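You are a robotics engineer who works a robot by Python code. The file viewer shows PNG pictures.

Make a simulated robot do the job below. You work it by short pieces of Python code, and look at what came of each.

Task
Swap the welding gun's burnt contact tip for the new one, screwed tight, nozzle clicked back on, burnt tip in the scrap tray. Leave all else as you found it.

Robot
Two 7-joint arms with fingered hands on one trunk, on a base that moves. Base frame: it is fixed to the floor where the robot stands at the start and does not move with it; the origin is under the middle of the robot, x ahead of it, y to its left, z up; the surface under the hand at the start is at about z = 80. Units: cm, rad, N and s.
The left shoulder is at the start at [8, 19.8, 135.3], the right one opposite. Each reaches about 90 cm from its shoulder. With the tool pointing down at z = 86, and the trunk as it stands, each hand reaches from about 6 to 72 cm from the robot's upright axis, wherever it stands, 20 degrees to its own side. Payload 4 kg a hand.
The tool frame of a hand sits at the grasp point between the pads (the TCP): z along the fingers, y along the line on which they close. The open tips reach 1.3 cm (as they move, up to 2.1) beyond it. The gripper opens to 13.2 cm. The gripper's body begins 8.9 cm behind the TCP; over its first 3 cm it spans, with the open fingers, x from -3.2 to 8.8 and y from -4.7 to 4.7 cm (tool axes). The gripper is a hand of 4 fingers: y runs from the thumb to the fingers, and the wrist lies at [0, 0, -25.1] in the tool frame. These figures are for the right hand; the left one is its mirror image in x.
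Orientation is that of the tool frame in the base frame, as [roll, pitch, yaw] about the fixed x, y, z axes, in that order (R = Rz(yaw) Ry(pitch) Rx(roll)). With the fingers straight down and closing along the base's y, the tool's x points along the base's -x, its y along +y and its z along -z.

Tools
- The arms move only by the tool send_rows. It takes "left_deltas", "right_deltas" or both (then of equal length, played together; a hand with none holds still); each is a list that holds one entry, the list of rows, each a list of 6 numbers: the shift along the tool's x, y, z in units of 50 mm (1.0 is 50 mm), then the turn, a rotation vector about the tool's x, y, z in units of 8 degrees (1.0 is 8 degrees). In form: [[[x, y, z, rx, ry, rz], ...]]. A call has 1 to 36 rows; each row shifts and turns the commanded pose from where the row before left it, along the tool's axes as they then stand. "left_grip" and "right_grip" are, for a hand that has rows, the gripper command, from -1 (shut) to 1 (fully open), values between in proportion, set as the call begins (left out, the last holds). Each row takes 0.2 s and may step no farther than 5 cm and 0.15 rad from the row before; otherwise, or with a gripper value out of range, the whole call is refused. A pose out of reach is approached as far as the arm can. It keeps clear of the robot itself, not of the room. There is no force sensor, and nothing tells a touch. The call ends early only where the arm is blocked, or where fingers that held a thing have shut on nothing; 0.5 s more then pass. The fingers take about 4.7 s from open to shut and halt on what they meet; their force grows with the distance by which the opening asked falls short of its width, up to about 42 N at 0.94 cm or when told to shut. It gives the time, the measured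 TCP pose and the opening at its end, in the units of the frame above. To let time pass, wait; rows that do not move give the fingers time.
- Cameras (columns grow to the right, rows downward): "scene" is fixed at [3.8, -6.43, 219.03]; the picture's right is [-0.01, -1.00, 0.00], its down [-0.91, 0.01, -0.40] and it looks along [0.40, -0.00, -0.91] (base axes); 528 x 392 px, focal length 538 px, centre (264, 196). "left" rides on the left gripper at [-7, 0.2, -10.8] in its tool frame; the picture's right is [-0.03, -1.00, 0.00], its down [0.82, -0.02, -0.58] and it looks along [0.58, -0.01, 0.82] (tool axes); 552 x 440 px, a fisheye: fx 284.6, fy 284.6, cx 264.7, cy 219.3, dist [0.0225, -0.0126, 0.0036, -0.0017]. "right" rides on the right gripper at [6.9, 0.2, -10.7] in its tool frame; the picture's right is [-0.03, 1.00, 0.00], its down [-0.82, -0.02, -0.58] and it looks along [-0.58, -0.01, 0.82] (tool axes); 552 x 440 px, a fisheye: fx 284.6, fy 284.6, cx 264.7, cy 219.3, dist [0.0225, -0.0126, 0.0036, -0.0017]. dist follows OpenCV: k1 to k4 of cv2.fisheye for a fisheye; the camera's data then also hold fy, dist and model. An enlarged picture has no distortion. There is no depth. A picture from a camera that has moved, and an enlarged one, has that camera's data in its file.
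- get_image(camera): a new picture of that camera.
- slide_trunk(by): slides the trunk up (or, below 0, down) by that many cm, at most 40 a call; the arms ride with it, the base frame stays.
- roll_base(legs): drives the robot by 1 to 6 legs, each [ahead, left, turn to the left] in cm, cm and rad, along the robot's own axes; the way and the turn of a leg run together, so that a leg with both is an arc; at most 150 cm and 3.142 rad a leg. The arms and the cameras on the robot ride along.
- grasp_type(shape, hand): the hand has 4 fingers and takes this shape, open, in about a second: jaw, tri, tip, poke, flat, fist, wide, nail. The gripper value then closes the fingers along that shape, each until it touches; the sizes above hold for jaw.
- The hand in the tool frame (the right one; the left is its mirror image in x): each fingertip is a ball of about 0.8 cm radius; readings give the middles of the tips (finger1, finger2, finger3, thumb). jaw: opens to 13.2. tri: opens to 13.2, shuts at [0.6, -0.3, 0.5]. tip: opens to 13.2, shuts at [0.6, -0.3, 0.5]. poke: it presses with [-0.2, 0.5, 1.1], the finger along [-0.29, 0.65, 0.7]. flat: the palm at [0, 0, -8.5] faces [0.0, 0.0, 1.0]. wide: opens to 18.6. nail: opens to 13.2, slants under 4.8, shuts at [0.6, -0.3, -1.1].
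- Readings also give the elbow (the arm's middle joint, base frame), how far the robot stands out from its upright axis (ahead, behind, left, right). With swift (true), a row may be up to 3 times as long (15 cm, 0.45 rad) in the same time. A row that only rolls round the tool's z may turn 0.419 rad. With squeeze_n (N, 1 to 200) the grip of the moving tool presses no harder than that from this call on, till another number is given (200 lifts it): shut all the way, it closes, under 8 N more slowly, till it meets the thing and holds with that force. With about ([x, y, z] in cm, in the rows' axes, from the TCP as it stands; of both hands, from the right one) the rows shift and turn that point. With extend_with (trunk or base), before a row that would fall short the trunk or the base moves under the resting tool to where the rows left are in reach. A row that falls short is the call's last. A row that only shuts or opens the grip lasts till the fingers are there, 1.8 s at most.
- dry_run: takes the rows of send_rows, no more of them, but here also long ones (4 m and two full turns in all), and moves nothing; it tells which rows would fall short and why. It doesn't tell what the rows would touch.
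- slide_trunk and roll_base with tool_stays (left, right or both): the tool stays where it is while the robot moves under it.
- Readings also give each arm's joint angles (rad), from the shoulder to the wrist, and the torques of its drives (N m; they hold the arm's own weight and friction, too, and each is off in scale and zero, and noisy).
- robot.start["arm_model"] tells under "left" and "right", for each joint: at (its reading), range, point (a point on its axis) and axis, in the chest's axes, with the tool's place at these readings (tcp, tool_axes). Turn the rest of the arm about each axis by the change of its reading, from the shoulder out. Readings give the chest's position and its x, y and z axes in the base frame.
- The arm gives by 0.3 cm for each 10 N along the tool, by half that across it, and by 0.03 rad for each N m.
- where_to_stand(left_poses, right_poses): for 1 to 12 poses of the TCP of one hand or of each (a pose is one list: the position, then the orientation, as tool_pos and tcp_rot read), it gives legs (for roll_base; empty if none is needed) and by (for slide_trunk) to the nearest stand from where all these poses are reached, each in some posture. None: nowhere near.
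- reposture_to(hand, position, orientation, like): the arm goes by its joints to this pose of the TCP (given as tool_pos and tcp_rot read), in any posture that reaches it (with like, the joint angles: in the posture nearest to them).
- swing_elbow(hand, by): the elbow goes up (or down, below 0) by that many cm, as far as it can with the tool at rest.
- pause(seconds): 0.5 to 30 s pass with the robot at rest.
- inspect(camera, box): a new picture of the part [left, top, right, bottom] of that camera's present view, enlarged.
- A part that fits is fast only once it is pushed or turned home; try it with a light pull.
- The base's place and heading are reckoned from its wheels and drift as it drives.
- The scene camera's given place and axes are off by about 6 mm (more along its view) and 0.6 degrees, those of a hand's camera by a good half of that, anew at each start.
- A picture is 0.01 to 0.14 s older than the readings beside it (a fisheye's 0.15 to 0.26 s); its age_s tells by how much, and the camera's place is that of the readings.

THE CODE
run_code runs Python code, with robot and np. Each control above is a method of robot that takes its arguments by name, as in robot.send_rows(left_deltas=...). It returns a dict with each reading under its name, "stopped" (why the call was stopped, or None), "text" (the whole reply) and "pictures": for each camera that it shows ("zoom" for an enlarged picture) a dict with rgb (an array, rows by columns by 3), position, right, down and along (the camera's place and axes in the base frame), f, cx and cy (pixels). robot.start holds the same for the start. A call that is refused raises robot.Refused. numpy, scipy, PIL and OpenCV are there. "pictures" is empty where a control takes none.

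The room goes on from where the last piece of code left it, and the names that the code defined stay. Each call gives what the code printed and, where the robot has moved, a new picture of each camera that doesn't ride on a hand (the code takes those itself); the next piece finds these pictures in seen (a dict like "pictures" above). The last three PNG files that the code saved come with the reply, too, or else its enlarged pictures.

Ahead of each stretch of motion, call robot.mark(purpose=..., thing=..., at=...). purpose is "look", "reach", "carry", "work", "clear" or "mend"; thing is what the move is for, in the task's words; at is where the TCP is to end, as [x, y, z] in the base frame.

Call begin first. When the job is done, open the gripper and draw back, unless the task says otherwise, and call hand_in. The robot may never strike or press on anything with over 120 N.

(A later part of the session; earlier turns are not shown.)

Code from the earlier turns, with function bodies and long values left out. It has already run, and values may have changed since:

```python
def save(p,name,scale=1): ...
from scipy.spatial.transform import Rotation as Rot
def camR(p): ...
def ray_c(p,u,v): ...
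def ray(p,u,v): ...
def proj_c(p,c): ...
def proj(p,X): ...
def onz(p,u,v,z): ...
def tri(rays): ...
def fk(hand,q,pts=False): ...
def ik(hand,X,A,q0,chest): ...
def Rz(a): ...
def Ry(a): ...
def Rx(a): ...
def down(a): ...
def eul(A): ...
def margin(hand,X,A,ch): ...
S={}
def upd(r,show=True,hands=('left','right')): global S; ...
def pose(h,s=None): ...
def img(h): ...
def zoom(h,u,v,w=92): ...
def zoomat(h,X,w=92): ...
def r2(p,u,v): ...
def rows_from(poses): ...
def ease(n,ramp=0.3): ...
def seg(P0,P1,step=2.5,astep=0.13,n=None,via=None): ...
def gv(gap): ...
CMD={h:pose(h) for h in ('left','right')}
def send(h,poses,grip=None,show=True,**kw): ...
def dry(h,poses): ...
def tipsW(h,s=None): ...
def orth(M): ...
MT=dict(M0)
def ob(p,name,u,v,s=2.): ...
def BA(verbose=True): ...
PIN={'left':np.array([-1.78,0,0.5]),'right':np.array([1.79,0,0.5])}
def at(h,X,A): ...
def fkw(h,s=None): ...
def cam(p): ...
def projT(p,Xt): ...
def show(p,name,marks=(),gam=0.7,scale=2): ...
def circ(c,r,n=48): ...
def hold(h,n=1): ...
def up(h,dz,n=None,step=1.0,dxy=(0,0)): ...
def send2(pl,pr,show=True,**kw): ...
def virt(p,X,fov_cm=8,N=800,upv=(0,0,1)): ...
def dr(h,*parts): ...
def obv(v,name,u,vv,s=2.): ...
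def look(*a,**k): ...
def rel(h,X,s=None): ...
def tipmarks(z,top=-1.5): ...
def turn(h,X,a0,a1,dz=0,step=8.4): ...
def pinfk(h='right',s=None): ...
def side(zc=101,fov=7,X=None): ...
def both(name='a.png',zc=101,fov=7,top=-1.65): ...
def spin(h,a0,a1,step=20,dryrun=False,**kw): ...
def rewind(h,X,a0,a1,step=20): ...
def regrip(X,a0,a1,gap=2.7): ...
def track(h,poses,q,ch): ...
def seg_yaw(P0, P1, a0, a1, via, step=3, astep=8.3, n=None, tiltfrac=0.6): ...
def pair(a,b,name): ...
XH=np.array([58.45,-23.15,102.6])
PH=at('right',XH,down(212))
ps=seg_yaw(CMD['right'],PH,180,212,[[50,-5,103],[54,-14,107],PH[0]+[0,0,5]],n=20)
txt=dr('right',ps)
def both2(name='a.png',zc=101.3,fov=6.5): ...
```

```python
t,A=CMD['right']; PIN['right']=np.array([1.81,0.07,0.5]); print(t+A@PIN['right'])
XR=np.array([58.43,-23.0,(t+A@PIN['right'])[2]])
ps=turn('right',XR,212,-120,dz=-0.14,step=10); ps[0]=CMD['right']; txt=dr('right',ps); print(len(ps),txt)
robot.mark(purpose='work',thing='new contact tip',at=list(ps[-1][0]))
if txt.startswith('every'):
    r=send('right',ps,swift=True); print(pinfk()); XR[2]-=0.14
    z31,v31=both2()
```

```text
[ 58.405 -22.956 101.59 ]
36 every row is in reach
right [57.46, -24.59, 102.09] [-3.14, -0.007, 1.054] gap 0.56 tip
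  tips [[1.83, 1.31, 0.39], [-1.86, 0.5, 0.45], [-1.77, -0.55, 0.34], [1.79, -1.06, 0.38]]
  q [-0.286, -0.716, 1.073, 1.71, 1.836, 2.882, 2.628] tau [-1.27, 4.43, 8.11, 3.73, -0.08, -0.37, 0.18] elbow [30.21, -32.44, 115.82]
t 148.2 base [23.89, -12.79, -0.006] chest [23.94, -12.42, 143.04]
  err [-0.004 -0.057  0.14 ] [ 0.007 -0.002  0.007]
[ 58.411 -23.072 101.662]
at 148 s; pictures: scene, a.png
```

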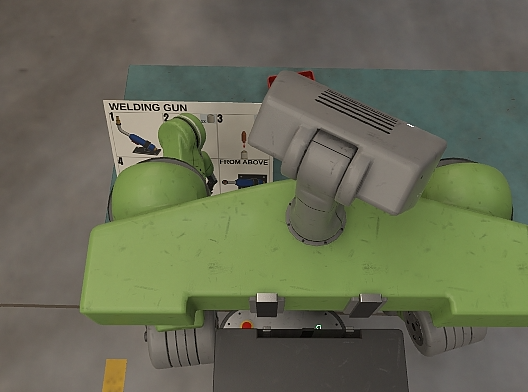

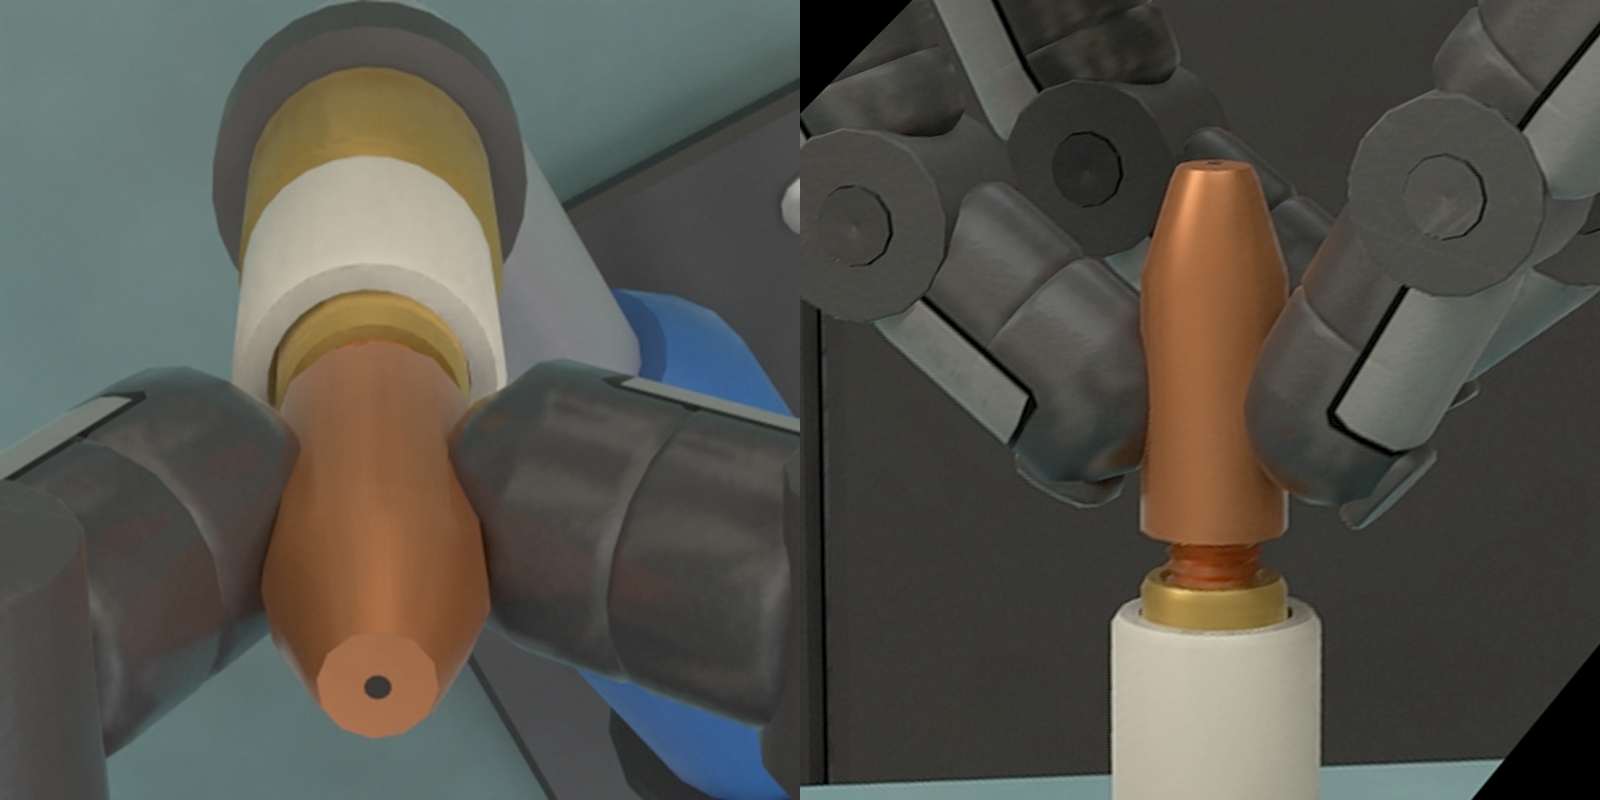

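```python
XR[2]=101.66; XR[:2]=[58.44,-23.0]; PIN['right']=np.array([1.83,0.07,0.5])
robot.mark(purpose='work',thing='new contact tip',at=list(at('right',XR,down(212))[0]))
r=regrip(XR,-120,212)
z32,v32=both('a.png',top=-1.55)
e=pinfk()[:2]-[58.47,-23.02]; print(e)
```

```text
right [56.99, -24.12, 102.09] [-3.137, 0.003, 0.566] gap 2.72 tip
  tips [[1.78, 2.2, 0.55], [-1.8, 2.19, 0.5], [-1.84, -2.09, 0.45], [1.77, -2.18, 0.44]]
  q [-0.318, -1.016, 1.484, 1.445, 2.182, 2.471, -2.787] tau [-0.76, 3.59, 10.16, 5.03, -0.08, -0.1, 0.12] elbow [28.09, -33.19, 120.62]
t 155.9 base [23.89, -12.79, -0.006] chest [24.06, -12.33, 142.66]
  err [ 0.139 -0.21  -0.07 ] [0.002 0.005 0.007]
[ 58.454 -23.14  101.692]
[-0.016 -0.12 ]
at 156 s; pictures: scene, a.png
```

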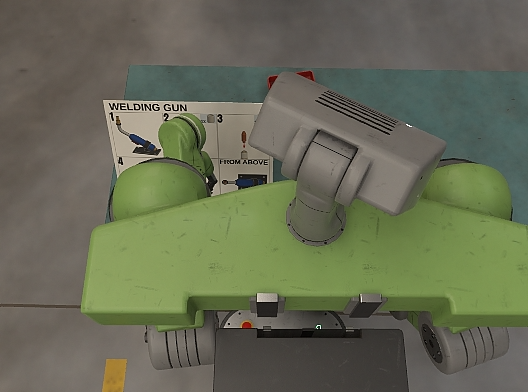

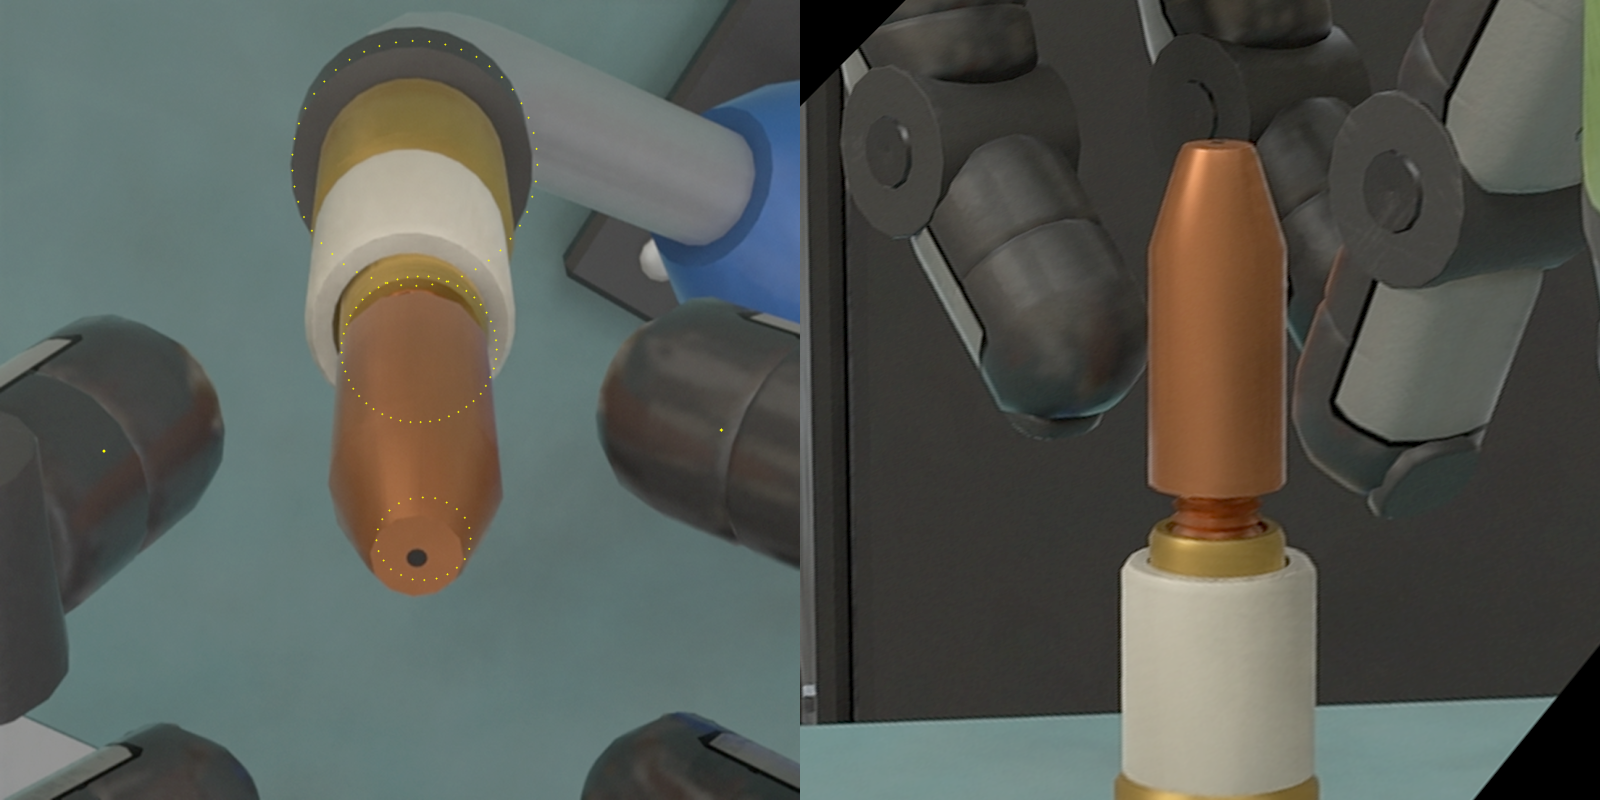

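```python
def stroke_in(a0=212,a1=-120,sq=20):
    r=send('right',hold('right'),grip=-1,squeeze_n=sq,show=False); print(S['right_fingertips'],S['right_finger_gap'])
    dz=-0.125*abs(a1-a0)/360
    ps=turn('right',XR,a0,a1,dz=dz-0.04,step=10); ps[0]=CMD['right']; txt=dr('right',ps); assert txt.startswith('every'),txt
    robot.mark(purpose='work',thing='new contact tip',at=list(ps[-1][0]))
    r=send('right',ps,swift=True); print(pinfk()); XR[2]+=dz; return r
r=stroke_in()
z33,v33=both('a.png',top=-1.55)
if not r['stopped']:
    XR[:2]=[58.40,-23.02]; XR[2]+=0.04
    robot.mark(purpose='work',thing='new contact tip',at=list(at('right',XR,down(212))[0]))
    r=regrip(XR,-120,212); z34,v34=both('b.png',top=-1.55)
```

```text
[[1.8, 1.0, 0.48], [-1.78, 0.48, 0.35], [-1.85, -0.41, 0.48], [1.79, -1.13, 0.45]] 0.53
right [57.65, -24.74, 102.15] [3.141, 0.003, 1.052] gap 0.45 tip
  tips [[1.8, 1.0, 0.48], [-1.78, 0.48, 0.35], [-1.79, -0.49, 0.27], [1.79, -1.13, 0.45]]
  q [-0.295, -0.784, 1.18, 1.635, 1.937, 2.759, 2.747] tau [-2.15, 5.29, 11.71, 5.38, 0.48, 0.48, 0.04] elbow [29.81, -33.13, 116.97]
t 165.0 base [23.89, -12.79, -0.006] chest [24.0, -12.56, 142.89]
  err [ 0.186 -0.19   0.145] [-0.003  0.001  0.005]
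[ 58.468 -23.102 101.609]
right [56.9, -23.77, 102.16] [-3.139, 0.003, 0.569] gap 2.83 tip
  tips [[1.82, 2.22, 0.47], [-1.83, 2.14, 0.48], [-1.81, -2.27, 0.58], [1.78, -2.18, 0.53]]
  q [-0.323, -1.159, 1.681, 1.304, 2.299, 2.309, -2.669] tau [-1.29, 3.57, 10.6, 5.51, 0.01, -0.14, 0.11] elbow [28.05, -33.59, 123.08]
t 172.7 base [23.89, -12.79, -0.006] chest [24.04, -12.43, 142.65]
  err [0.089 0.16  0.075] [0.001 0.004 0.01 ]
[ 58.461 -22.951 101.781]
at 173 s; pictures: scene, a.png, b.png
```

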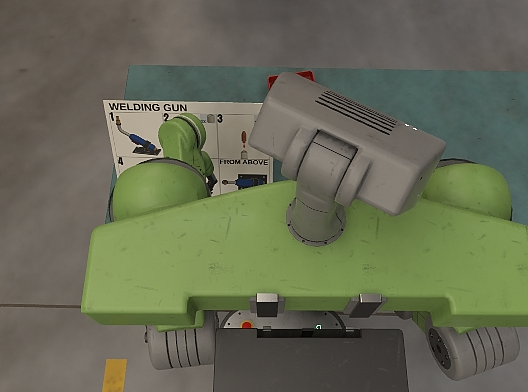

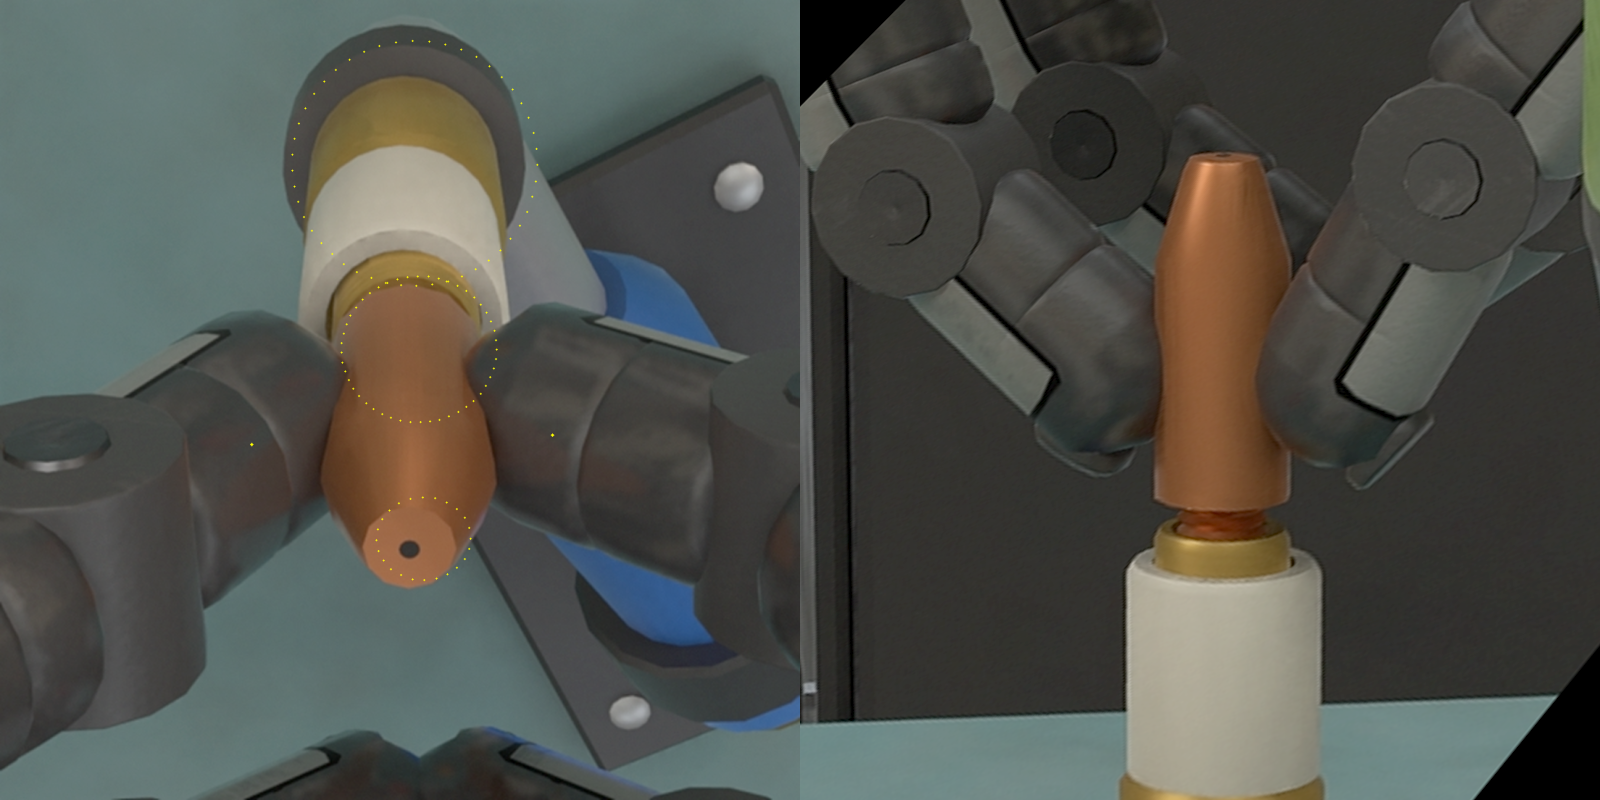

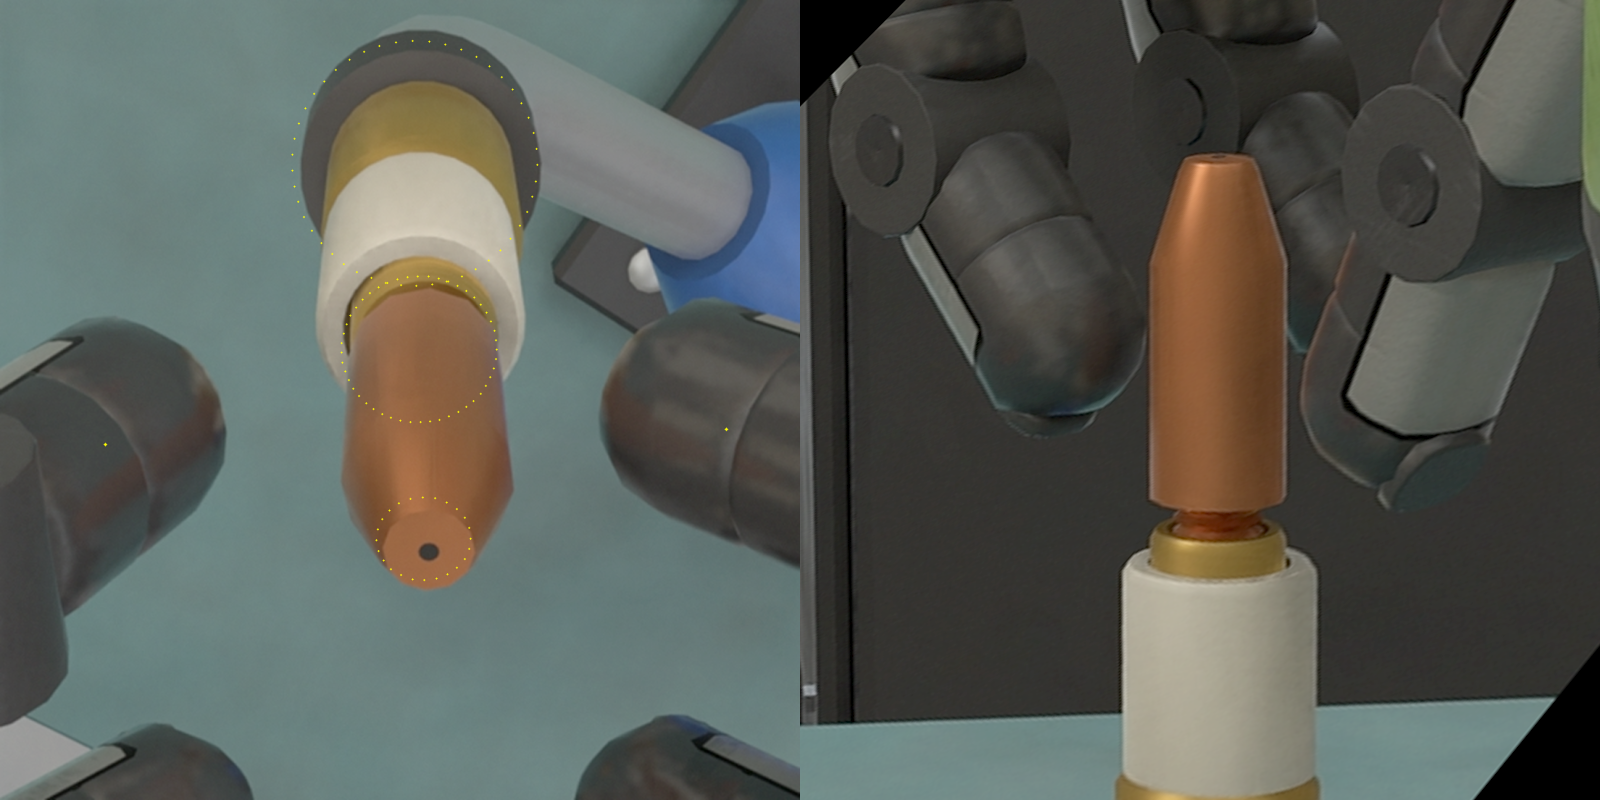

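```python
XR[:2]=[58.42,-23.04]; XR[2]-=0.04
r=stroke_in()
z35,v35=both('a.png',top=-1.55)
if not r['stopped']:
    XR[:2]=[58.40,-23.05]
    robot.mark(purpose='work',thing='new contact tip',at=list(at('right',XR,down(212))[0]))
    r=regrip(XR,-120,212); z36,v36=both('b.png',top=-1.55)
```

```text
[[1.83, 1.17, 0.38], [-1.73, 0.55, 0.44], [-1.82, -0.36, 0.51], [1.75, -0.95, 0.39]] 0.52
right [57.56, -24.71, 102.06] [-3.138, 0.002, 1.056] gap 0.45 tip
  tips [[1.78, 1.08, 0.51], [-1.73, 0.55, 0.44], [-1.82, -0.36, 0.51], [1.8, -1.05, 0.5]]
  q [-0.291, -0.726, 1.1, 1.688, 1.833, 2.878, 2.63] tau [-0.07, 6.48, 12.56, 6.16, -0.8, -0.89, 0.14] elbow [30.06, -32.87, 115.89]
t 182.3 base [23.89, -12.79, -0.006] chest [24.05, -12.32, 143.06]
  err [ 0.116 -0.12   0.171] [0.    0.004 0.009]
[ 58.487 -23.05  101.796]
right [56.95, -24.05, 102.35] [-3.138, 0.002, 0.575] gap 2.89 tip
  tips [[1.8, 2.07, 0.49], [-1.81, 2.08, 0.51], [-1.76, -2.21, 0.49], [1.83, -2.14, 0.53]]
  q [-0.318, -1.159, 1.679, 1.316, 2.286, 2.327, -2.693] tau [-1.52, 3.52, 10.81, 5.31, 0.02, -0.14, 0.03] elbow [28.13, -33.49, 122.89]
t 189.9 base [23.89, -12.79, -0.006] chest [23.89, -12.5, 142.49]
  err [ 0.139 -0.09   0.421] [0.002 0.004 0.016]
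[ 58.431 -23.109 101.901]
at 190 s; pictures: scene, a.png, b.png
```

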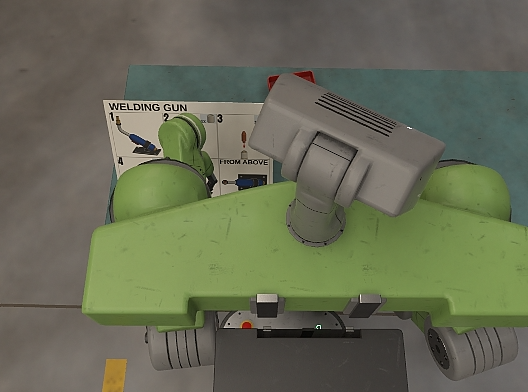

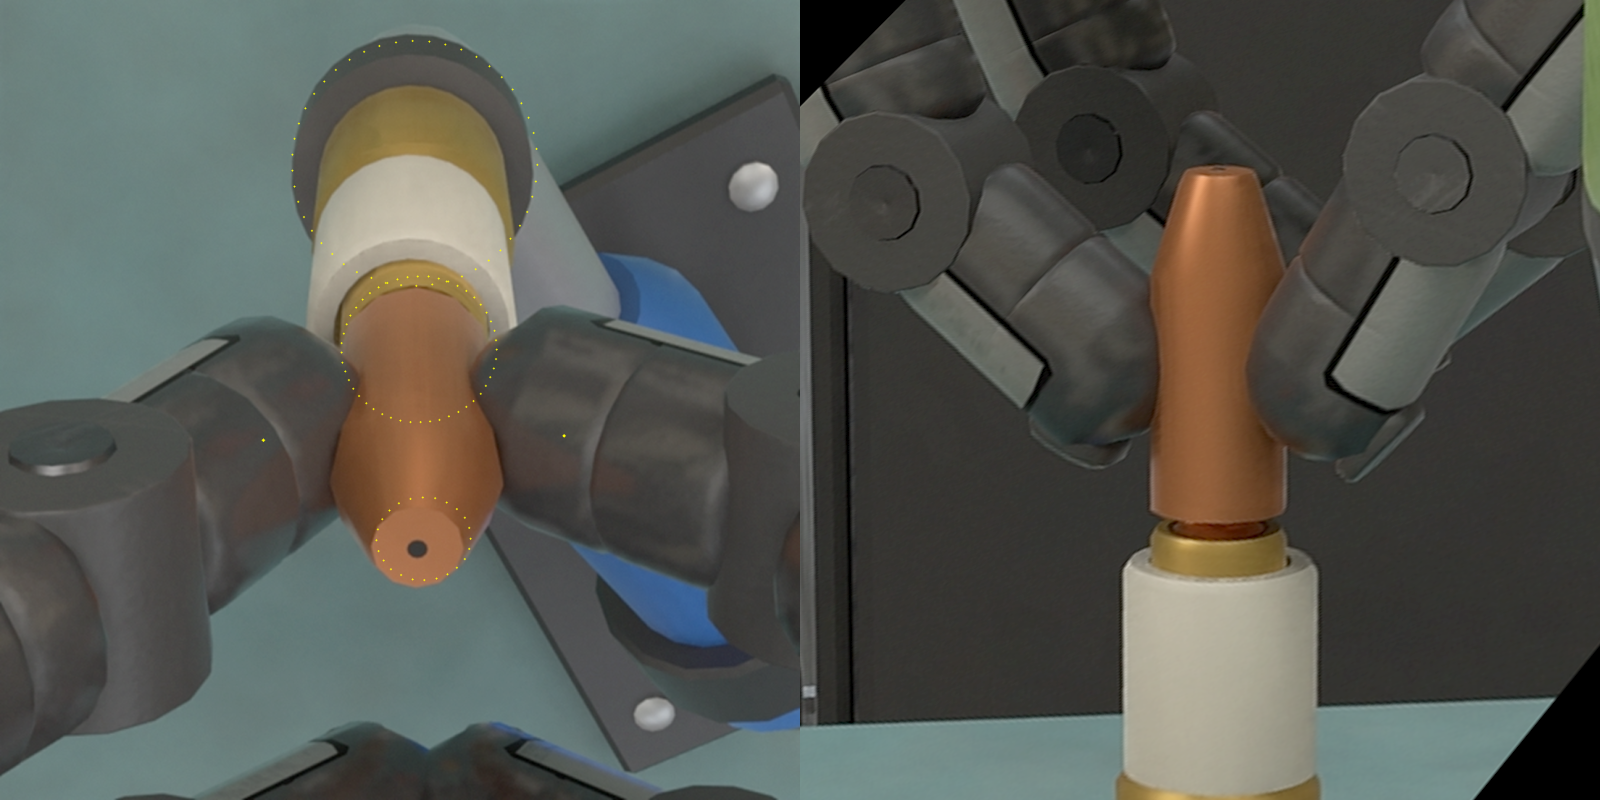

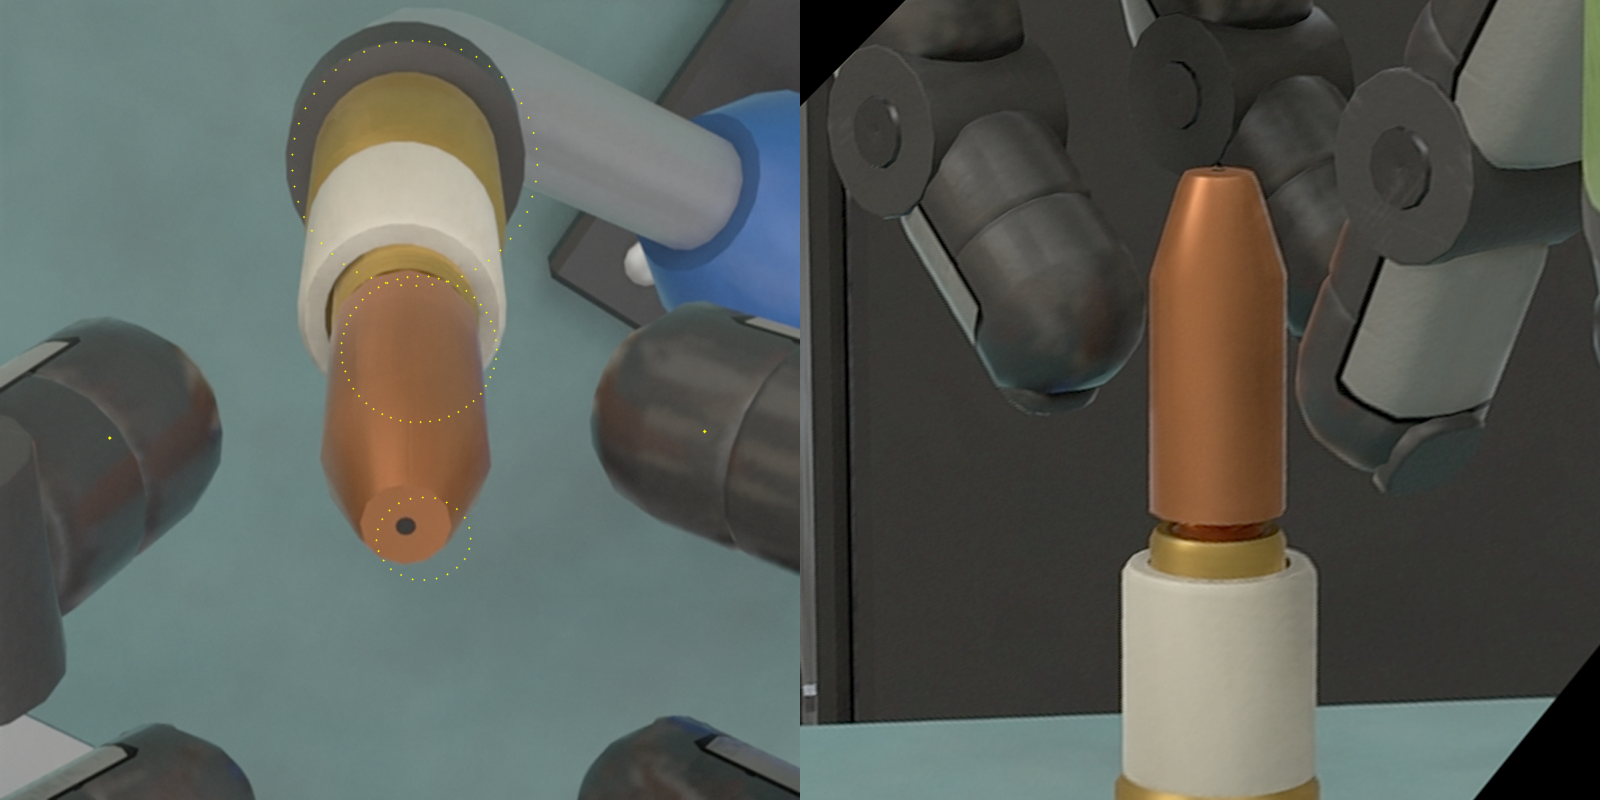

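```python
def resync(h='right',off=(0.03,-0.02,0.03)):
    A=pose(h)[1]; yaw=Rot.from_matrix(A@CMD[h][1].T).as_rotvec()[2]; A=Rz(np.degrees(yaw))@CMD[h][1]; CMD[h]=at(h,pinfk(h)-off,A)
resync(); XR=np.array([58.41,-23.03,101.48])
r=send('right',seg(CMD['right'],at('right',XR,down(212)),n=2),grip=gv(1.9),show=False); print(pinfk())
XR[:2]=[58.43,-23.02]
r=stroke_in()
z37,v37=both('a.png',top=-1.55)
```

```text
[ 58.437 -23.102 101.551]
[[1.84, 1.12, 0.42], [-1.8, 0.41, 0.52], [-1.71, -0.56, 0.37], [1.73, -1.11, 0.39]] 0.67
right [57.6, -24.66, 101.77] [-3.135, 0.003, 1.042] gap 0.63 tip
  tips [[1.85, 0.95, 0.4], [-1.8, 0.41, 0.52], [-1.71, -0.56, 0.37], [1.73, -1.11, 0.39]]
  q [-0.295, -0.73, 1.105, 1.684, 1.831, 2.876, 2.649] tau [-2.17, 4.9, 11.6, 6.5, 0.28, 0.37, 0.02] elbow [29.96, -32.56, 116.0]
t 200.3 base [23.89, -12.8, -0.006] chest [24.13, -12.54, 142.59]
  err [ 0.146 -0.09  -0.055] [ 0.001  0.007 -0.005]
[ 58.44  -23.065 101.287]
at 200 s; pictures: scene, a.png
```

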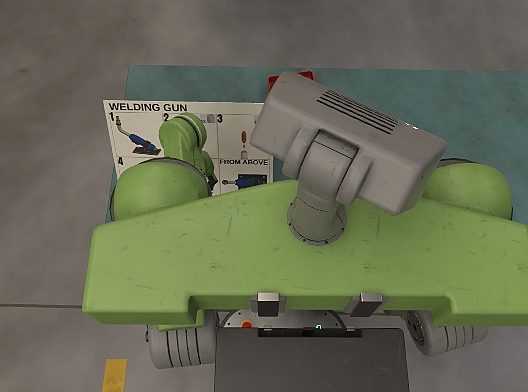

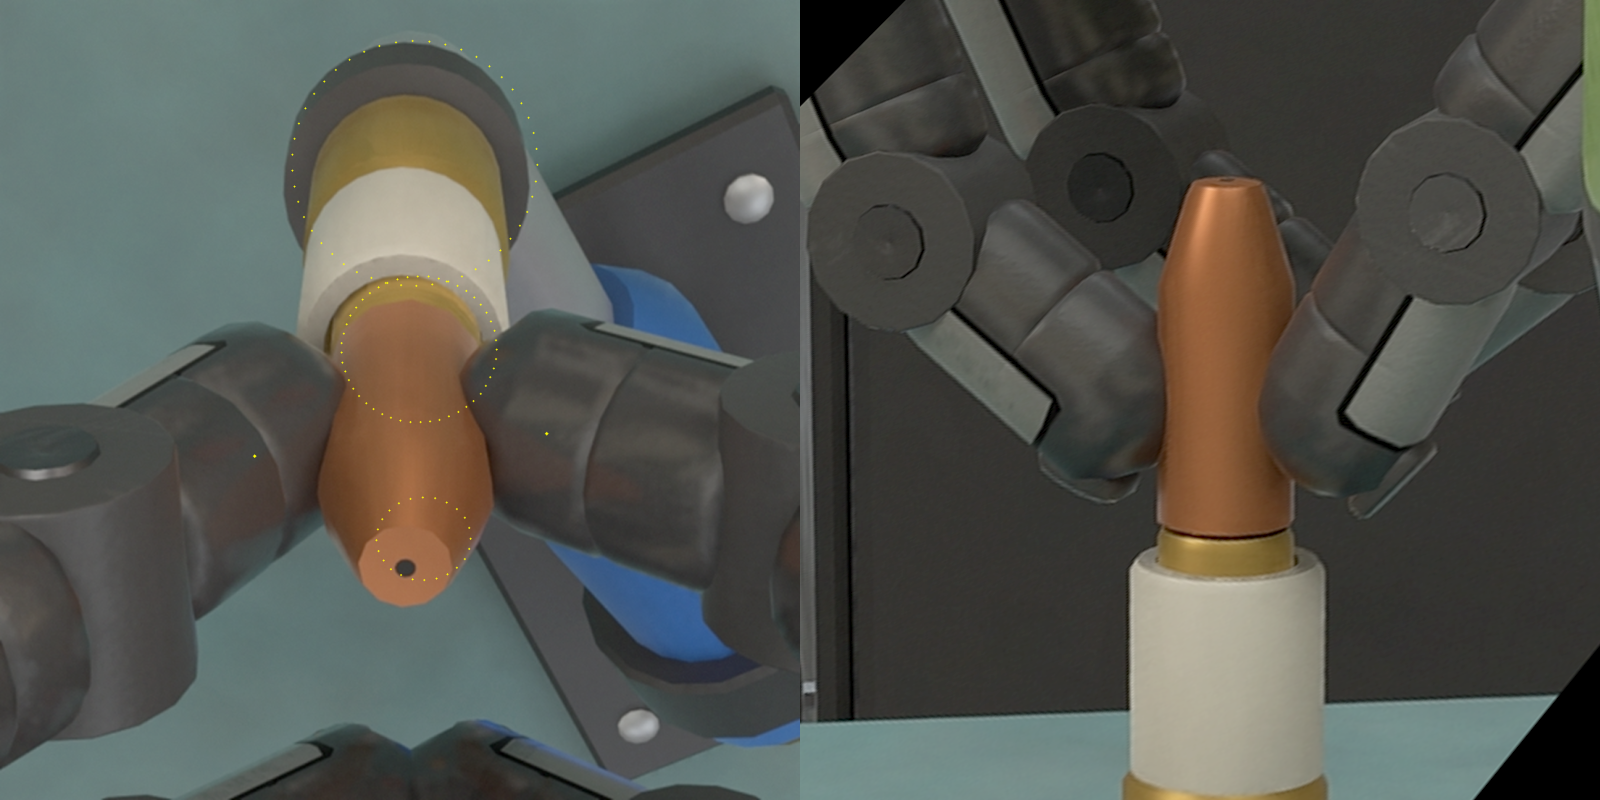

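```python
XR=np.array([58.43,-23.03,101.36])
robot.mark(purpose='work',thing='new contact tip',at=list(at('right',XR,down(100))[0]))
r=regrip(XR,-120,100); z38,v38=both('b.png',top=-1.55)
```

```text
right [58.15, -21.23, 102.02] [3.14, -0.002, -1.398] gap 2.8 tip
  tips [[1.88, 2.19, 0.43], [-1.76, 2.09, 0.53], [-1.81, -2.09, 0.53], [1.86, -2.13, 0.46]]
  q [-0.405, -0.915, 1.482, 1.353, 2.168, 2.485, -0.747] tau [-1.55, 4.77, 11.08, 4.46, -0.09, -0.1, 0.12] elbow [30.4, -32.62, 120.27]
t 206.4 base [23.89, -12.79, -0.006] chest [23.88, -12.39, 142.47]
  err [-0.031 -0.014  0.16 ] [-0.002  0.001 -0.002]
[ 58.355 -22.944 101.453]
at 206 s; pictures: scene, b.png
```

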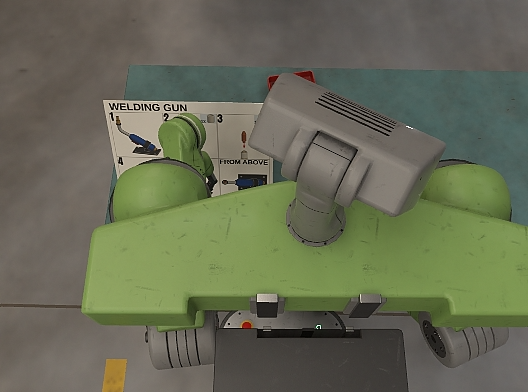

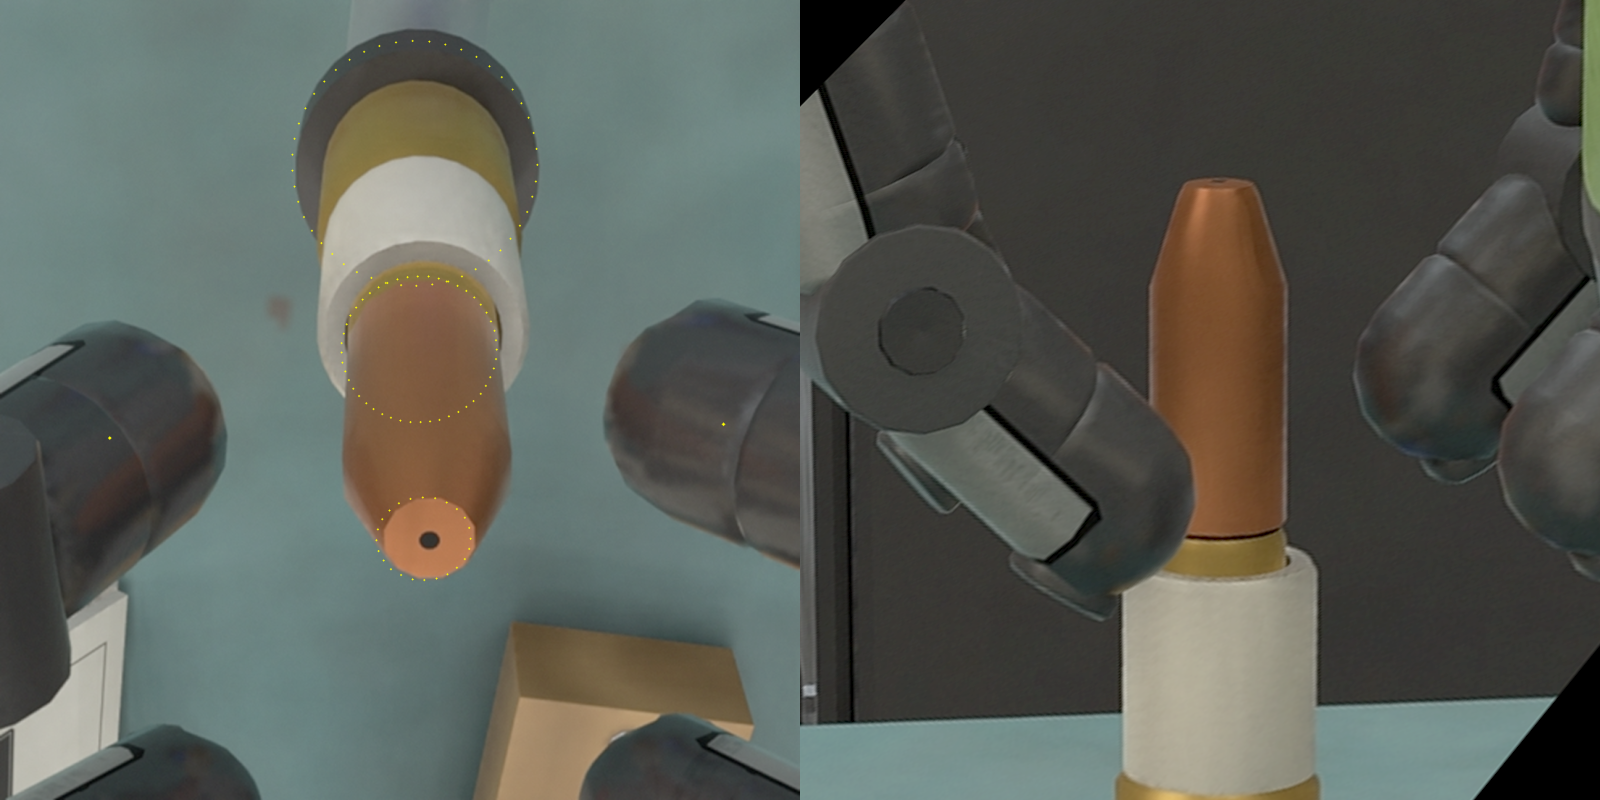

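```python
r=send('right',hold('right'),grip=-1,squeeze_n=35,show=False); print(S['right_fingertips'],S['right_finger_gap'],S['right_joint torques'])
def close_view(): return zoom('right',269,175,64)
c0=close_view()
ps=turn('right',XR,100,0,dz=-0.04); ps[0]=CMD['right']; XR[2]-=0.04
robot.mark(purpose='work',thing='new contact tip',at=list(ps[-1][0]))
r=send('right',ps); print(pinfk())
c1=close_view(); pair(show(c0,None),show(c1,None),'a.png')
v39=side(100,3); show(v39,'b.png',scale=1)
```

```text
[[1.82, 1.11, 0.42], [-1.76, 0.49, 0.36], [-1.79, -0.53, 0.41], [1.8, -1.0, 0.45]] 0.55 [-0.05, 5.93, 12.16, 5.38, -0.72, -0.74, 0.03]
right [60.46, -23.13, 101.82] [3.136, 0.006, 3.138] gap 0.55 tip
  tips [[1.82, 1.11, 0.42], [-1.76, 0.49, 0.36], [-1.79, -0.53, 0.41], [1.8, -1.0, 0.45]]
  q [-0.312, -0.747, 1.292, 1.442, 2.07, 2.613, 0.808] tau [-1.26, 4.22, 10.49, 5.06, -0.12, 0.65, 0.02] elbow [32.34, -31.95, 118.02]
t 211.5 base [23.89, -12.79, -0.006] chest [24.1, -12.43, 142.83]
  err [ 0.2  -0.03  0.  ] [ 0.006 -0.006 -0.004]
[ 58.441 -23.057 101.442]
at 211 s; pictures: scene, a.png, b.png
```

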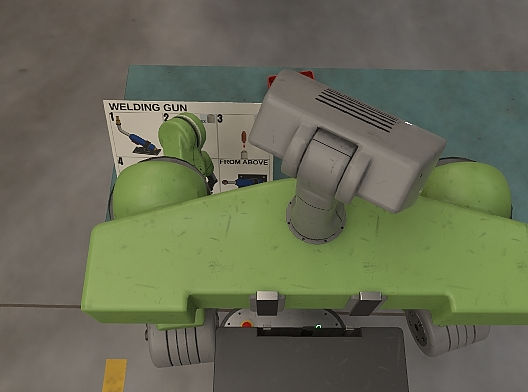

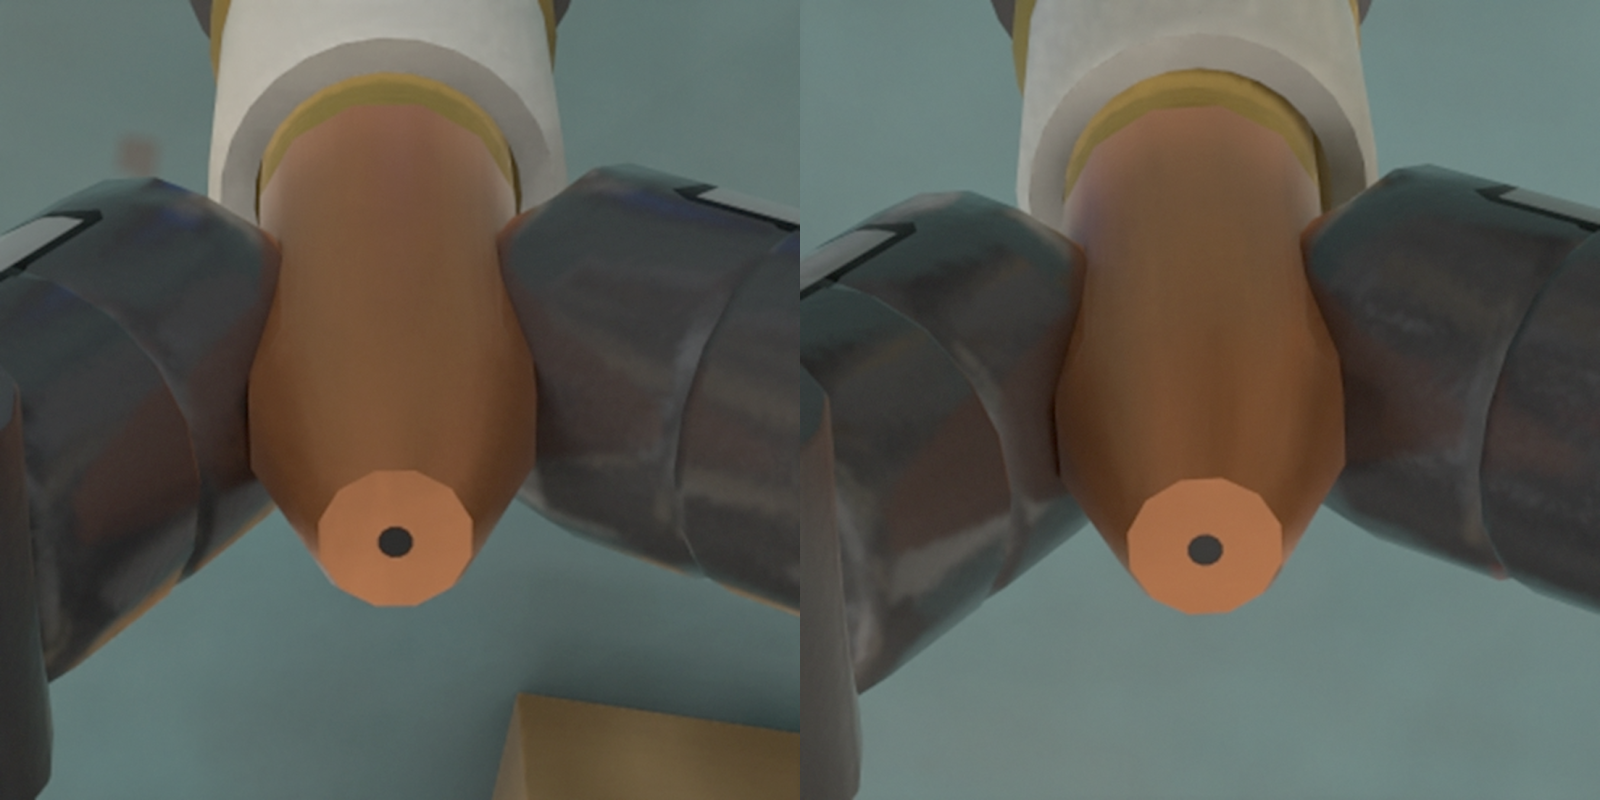

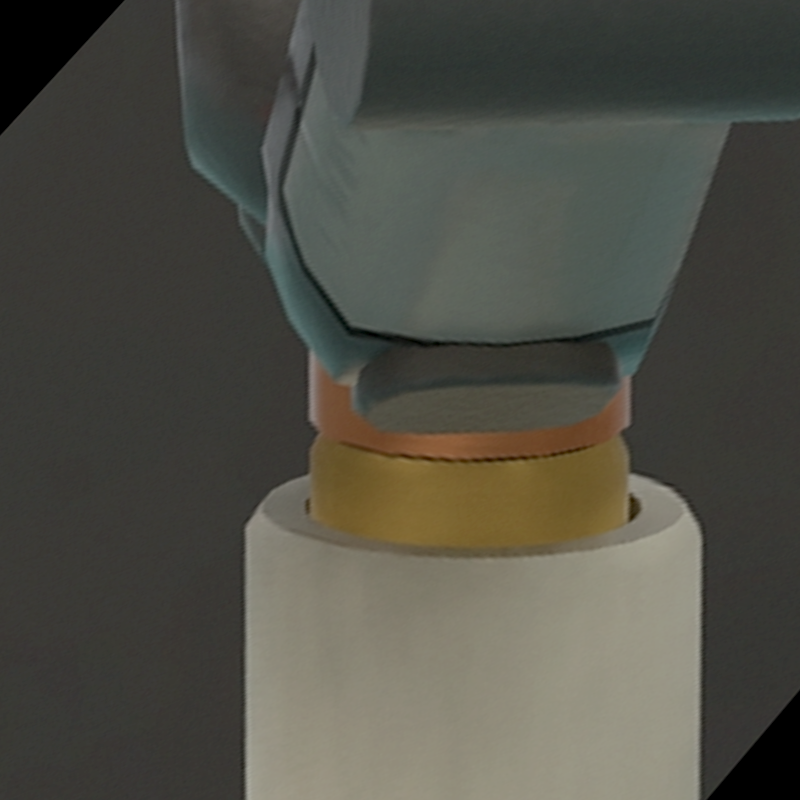

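```python
from scipy import ndimage as ndi
def phase(z):
    im=np.asarray(z['rgb']).astype(float); g=ndi.gaussian_filter(im[...,0],4)
    sub=g[340:420,240:320]; iy,ix=np.unravel_index(np.argmin(sub-ndi.gaussian_filter(im[...,0],14)[340:420,240:320]),sub.shape); cy,cx=iy+340,ix+240
    w=im[cy-16:cy+17,cx-16:cx+17,0]; w=np.clip(np.median(w[0])-15-w,0,None); yy,xx=np.mgrid[-16:17,-16:17]; cy+=(w*yy).sum()/w.sum(); cx+=(w*xx).sum()/w.sum()
    d=MT['right'][1]@ray_c(z,cx,cy); o=MT['right'][0]; C=o+d*(-1.1-o[2])/d[2]
    th=np.radians(np.arange(0,360,1.5)); rr=np.linspace(0.24,0.35,90)
    P=C+np.stack([rr[None]*np.cos(th[:,None]),rr[None]*np.sin(th[:,None]),0*rr[None]*th[:,None]],-1); m=projT(z,P)
    v=ndi.map_coordinates(ndi.gaussian_filter(im[...,0],0.8),[m[...,1],m[...,0]],order=3); gr=-np.gradient(ndi.gaussian_filter1d(v,3,axis=1),axis=1)
    R=rr[gr.argmax(1)]; W=gr.max(1); R=R-ndi.uniform_filter1d(R,20,mode='wrap'); R=np.clip(R,-.012,.012)
    h=(W*R*np.exp(12j*th)).sum()/W.sum(); return round(np.degrees(np.angle(h))/12,1),round(abs(h)*1e3,1),round(cx,1),round(cy,1)
print(phase(c0),phase(c1))
yaw=0; CS=[c1]
def tstep(d=20):
    global yaw
    ps=turn('right',XR,yaw,yaw-d,step=7); ps[0]=CMD['right']; yaw-=d
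    r=send('right',ps,show=False); c=close_view(); CS.append(c); print(yaw,phase(c),S['right_tcp_rot'],S['right_joint torques'],S['right_fingertips'][0],S['right_fingertips'][3]); return c
robot.mark(purpose='work',thing='new contact tip',at=list(at('right',XR,down(-40))[0]))
a=tstep(); b=tstep()
pair(show(a,None),show(b,None),'a.png')
v40=side(100,3); show(v40,'b.png',scale=1)
```

```text
(np.float64(-14.5), np.float64(1.9), np.float64(272.4), np.float64(373.5)) (np.float64(13.1), np.float64(1.8), np.float64(279.2), np.float64(379.1))
-20 (np.float64(9.5), np.float64(1.9), np.float64(277.9), np.float64(377.2)) [3.14, 0.003, 2.795] [-1.0, 5.24, 10.75, 4.41, 0.14, 0.63, 0.18] [1.77, 1.14, 0.37] [1.8, -1.0, 0.45]
-40 (np.float64(-4.9), np.float64(1.8), np.float64(270.1), np.float64(360.3)) [3.14, 0.002, 2.447] [-2.88, 5.89, 10.38, 5.7, 0.74, 1.06, 0.11] [1.79, 1.02, 0.29] [1.8, -1.0, 0.45]
at 214 s; pictures: scene, a.png, b.png
```

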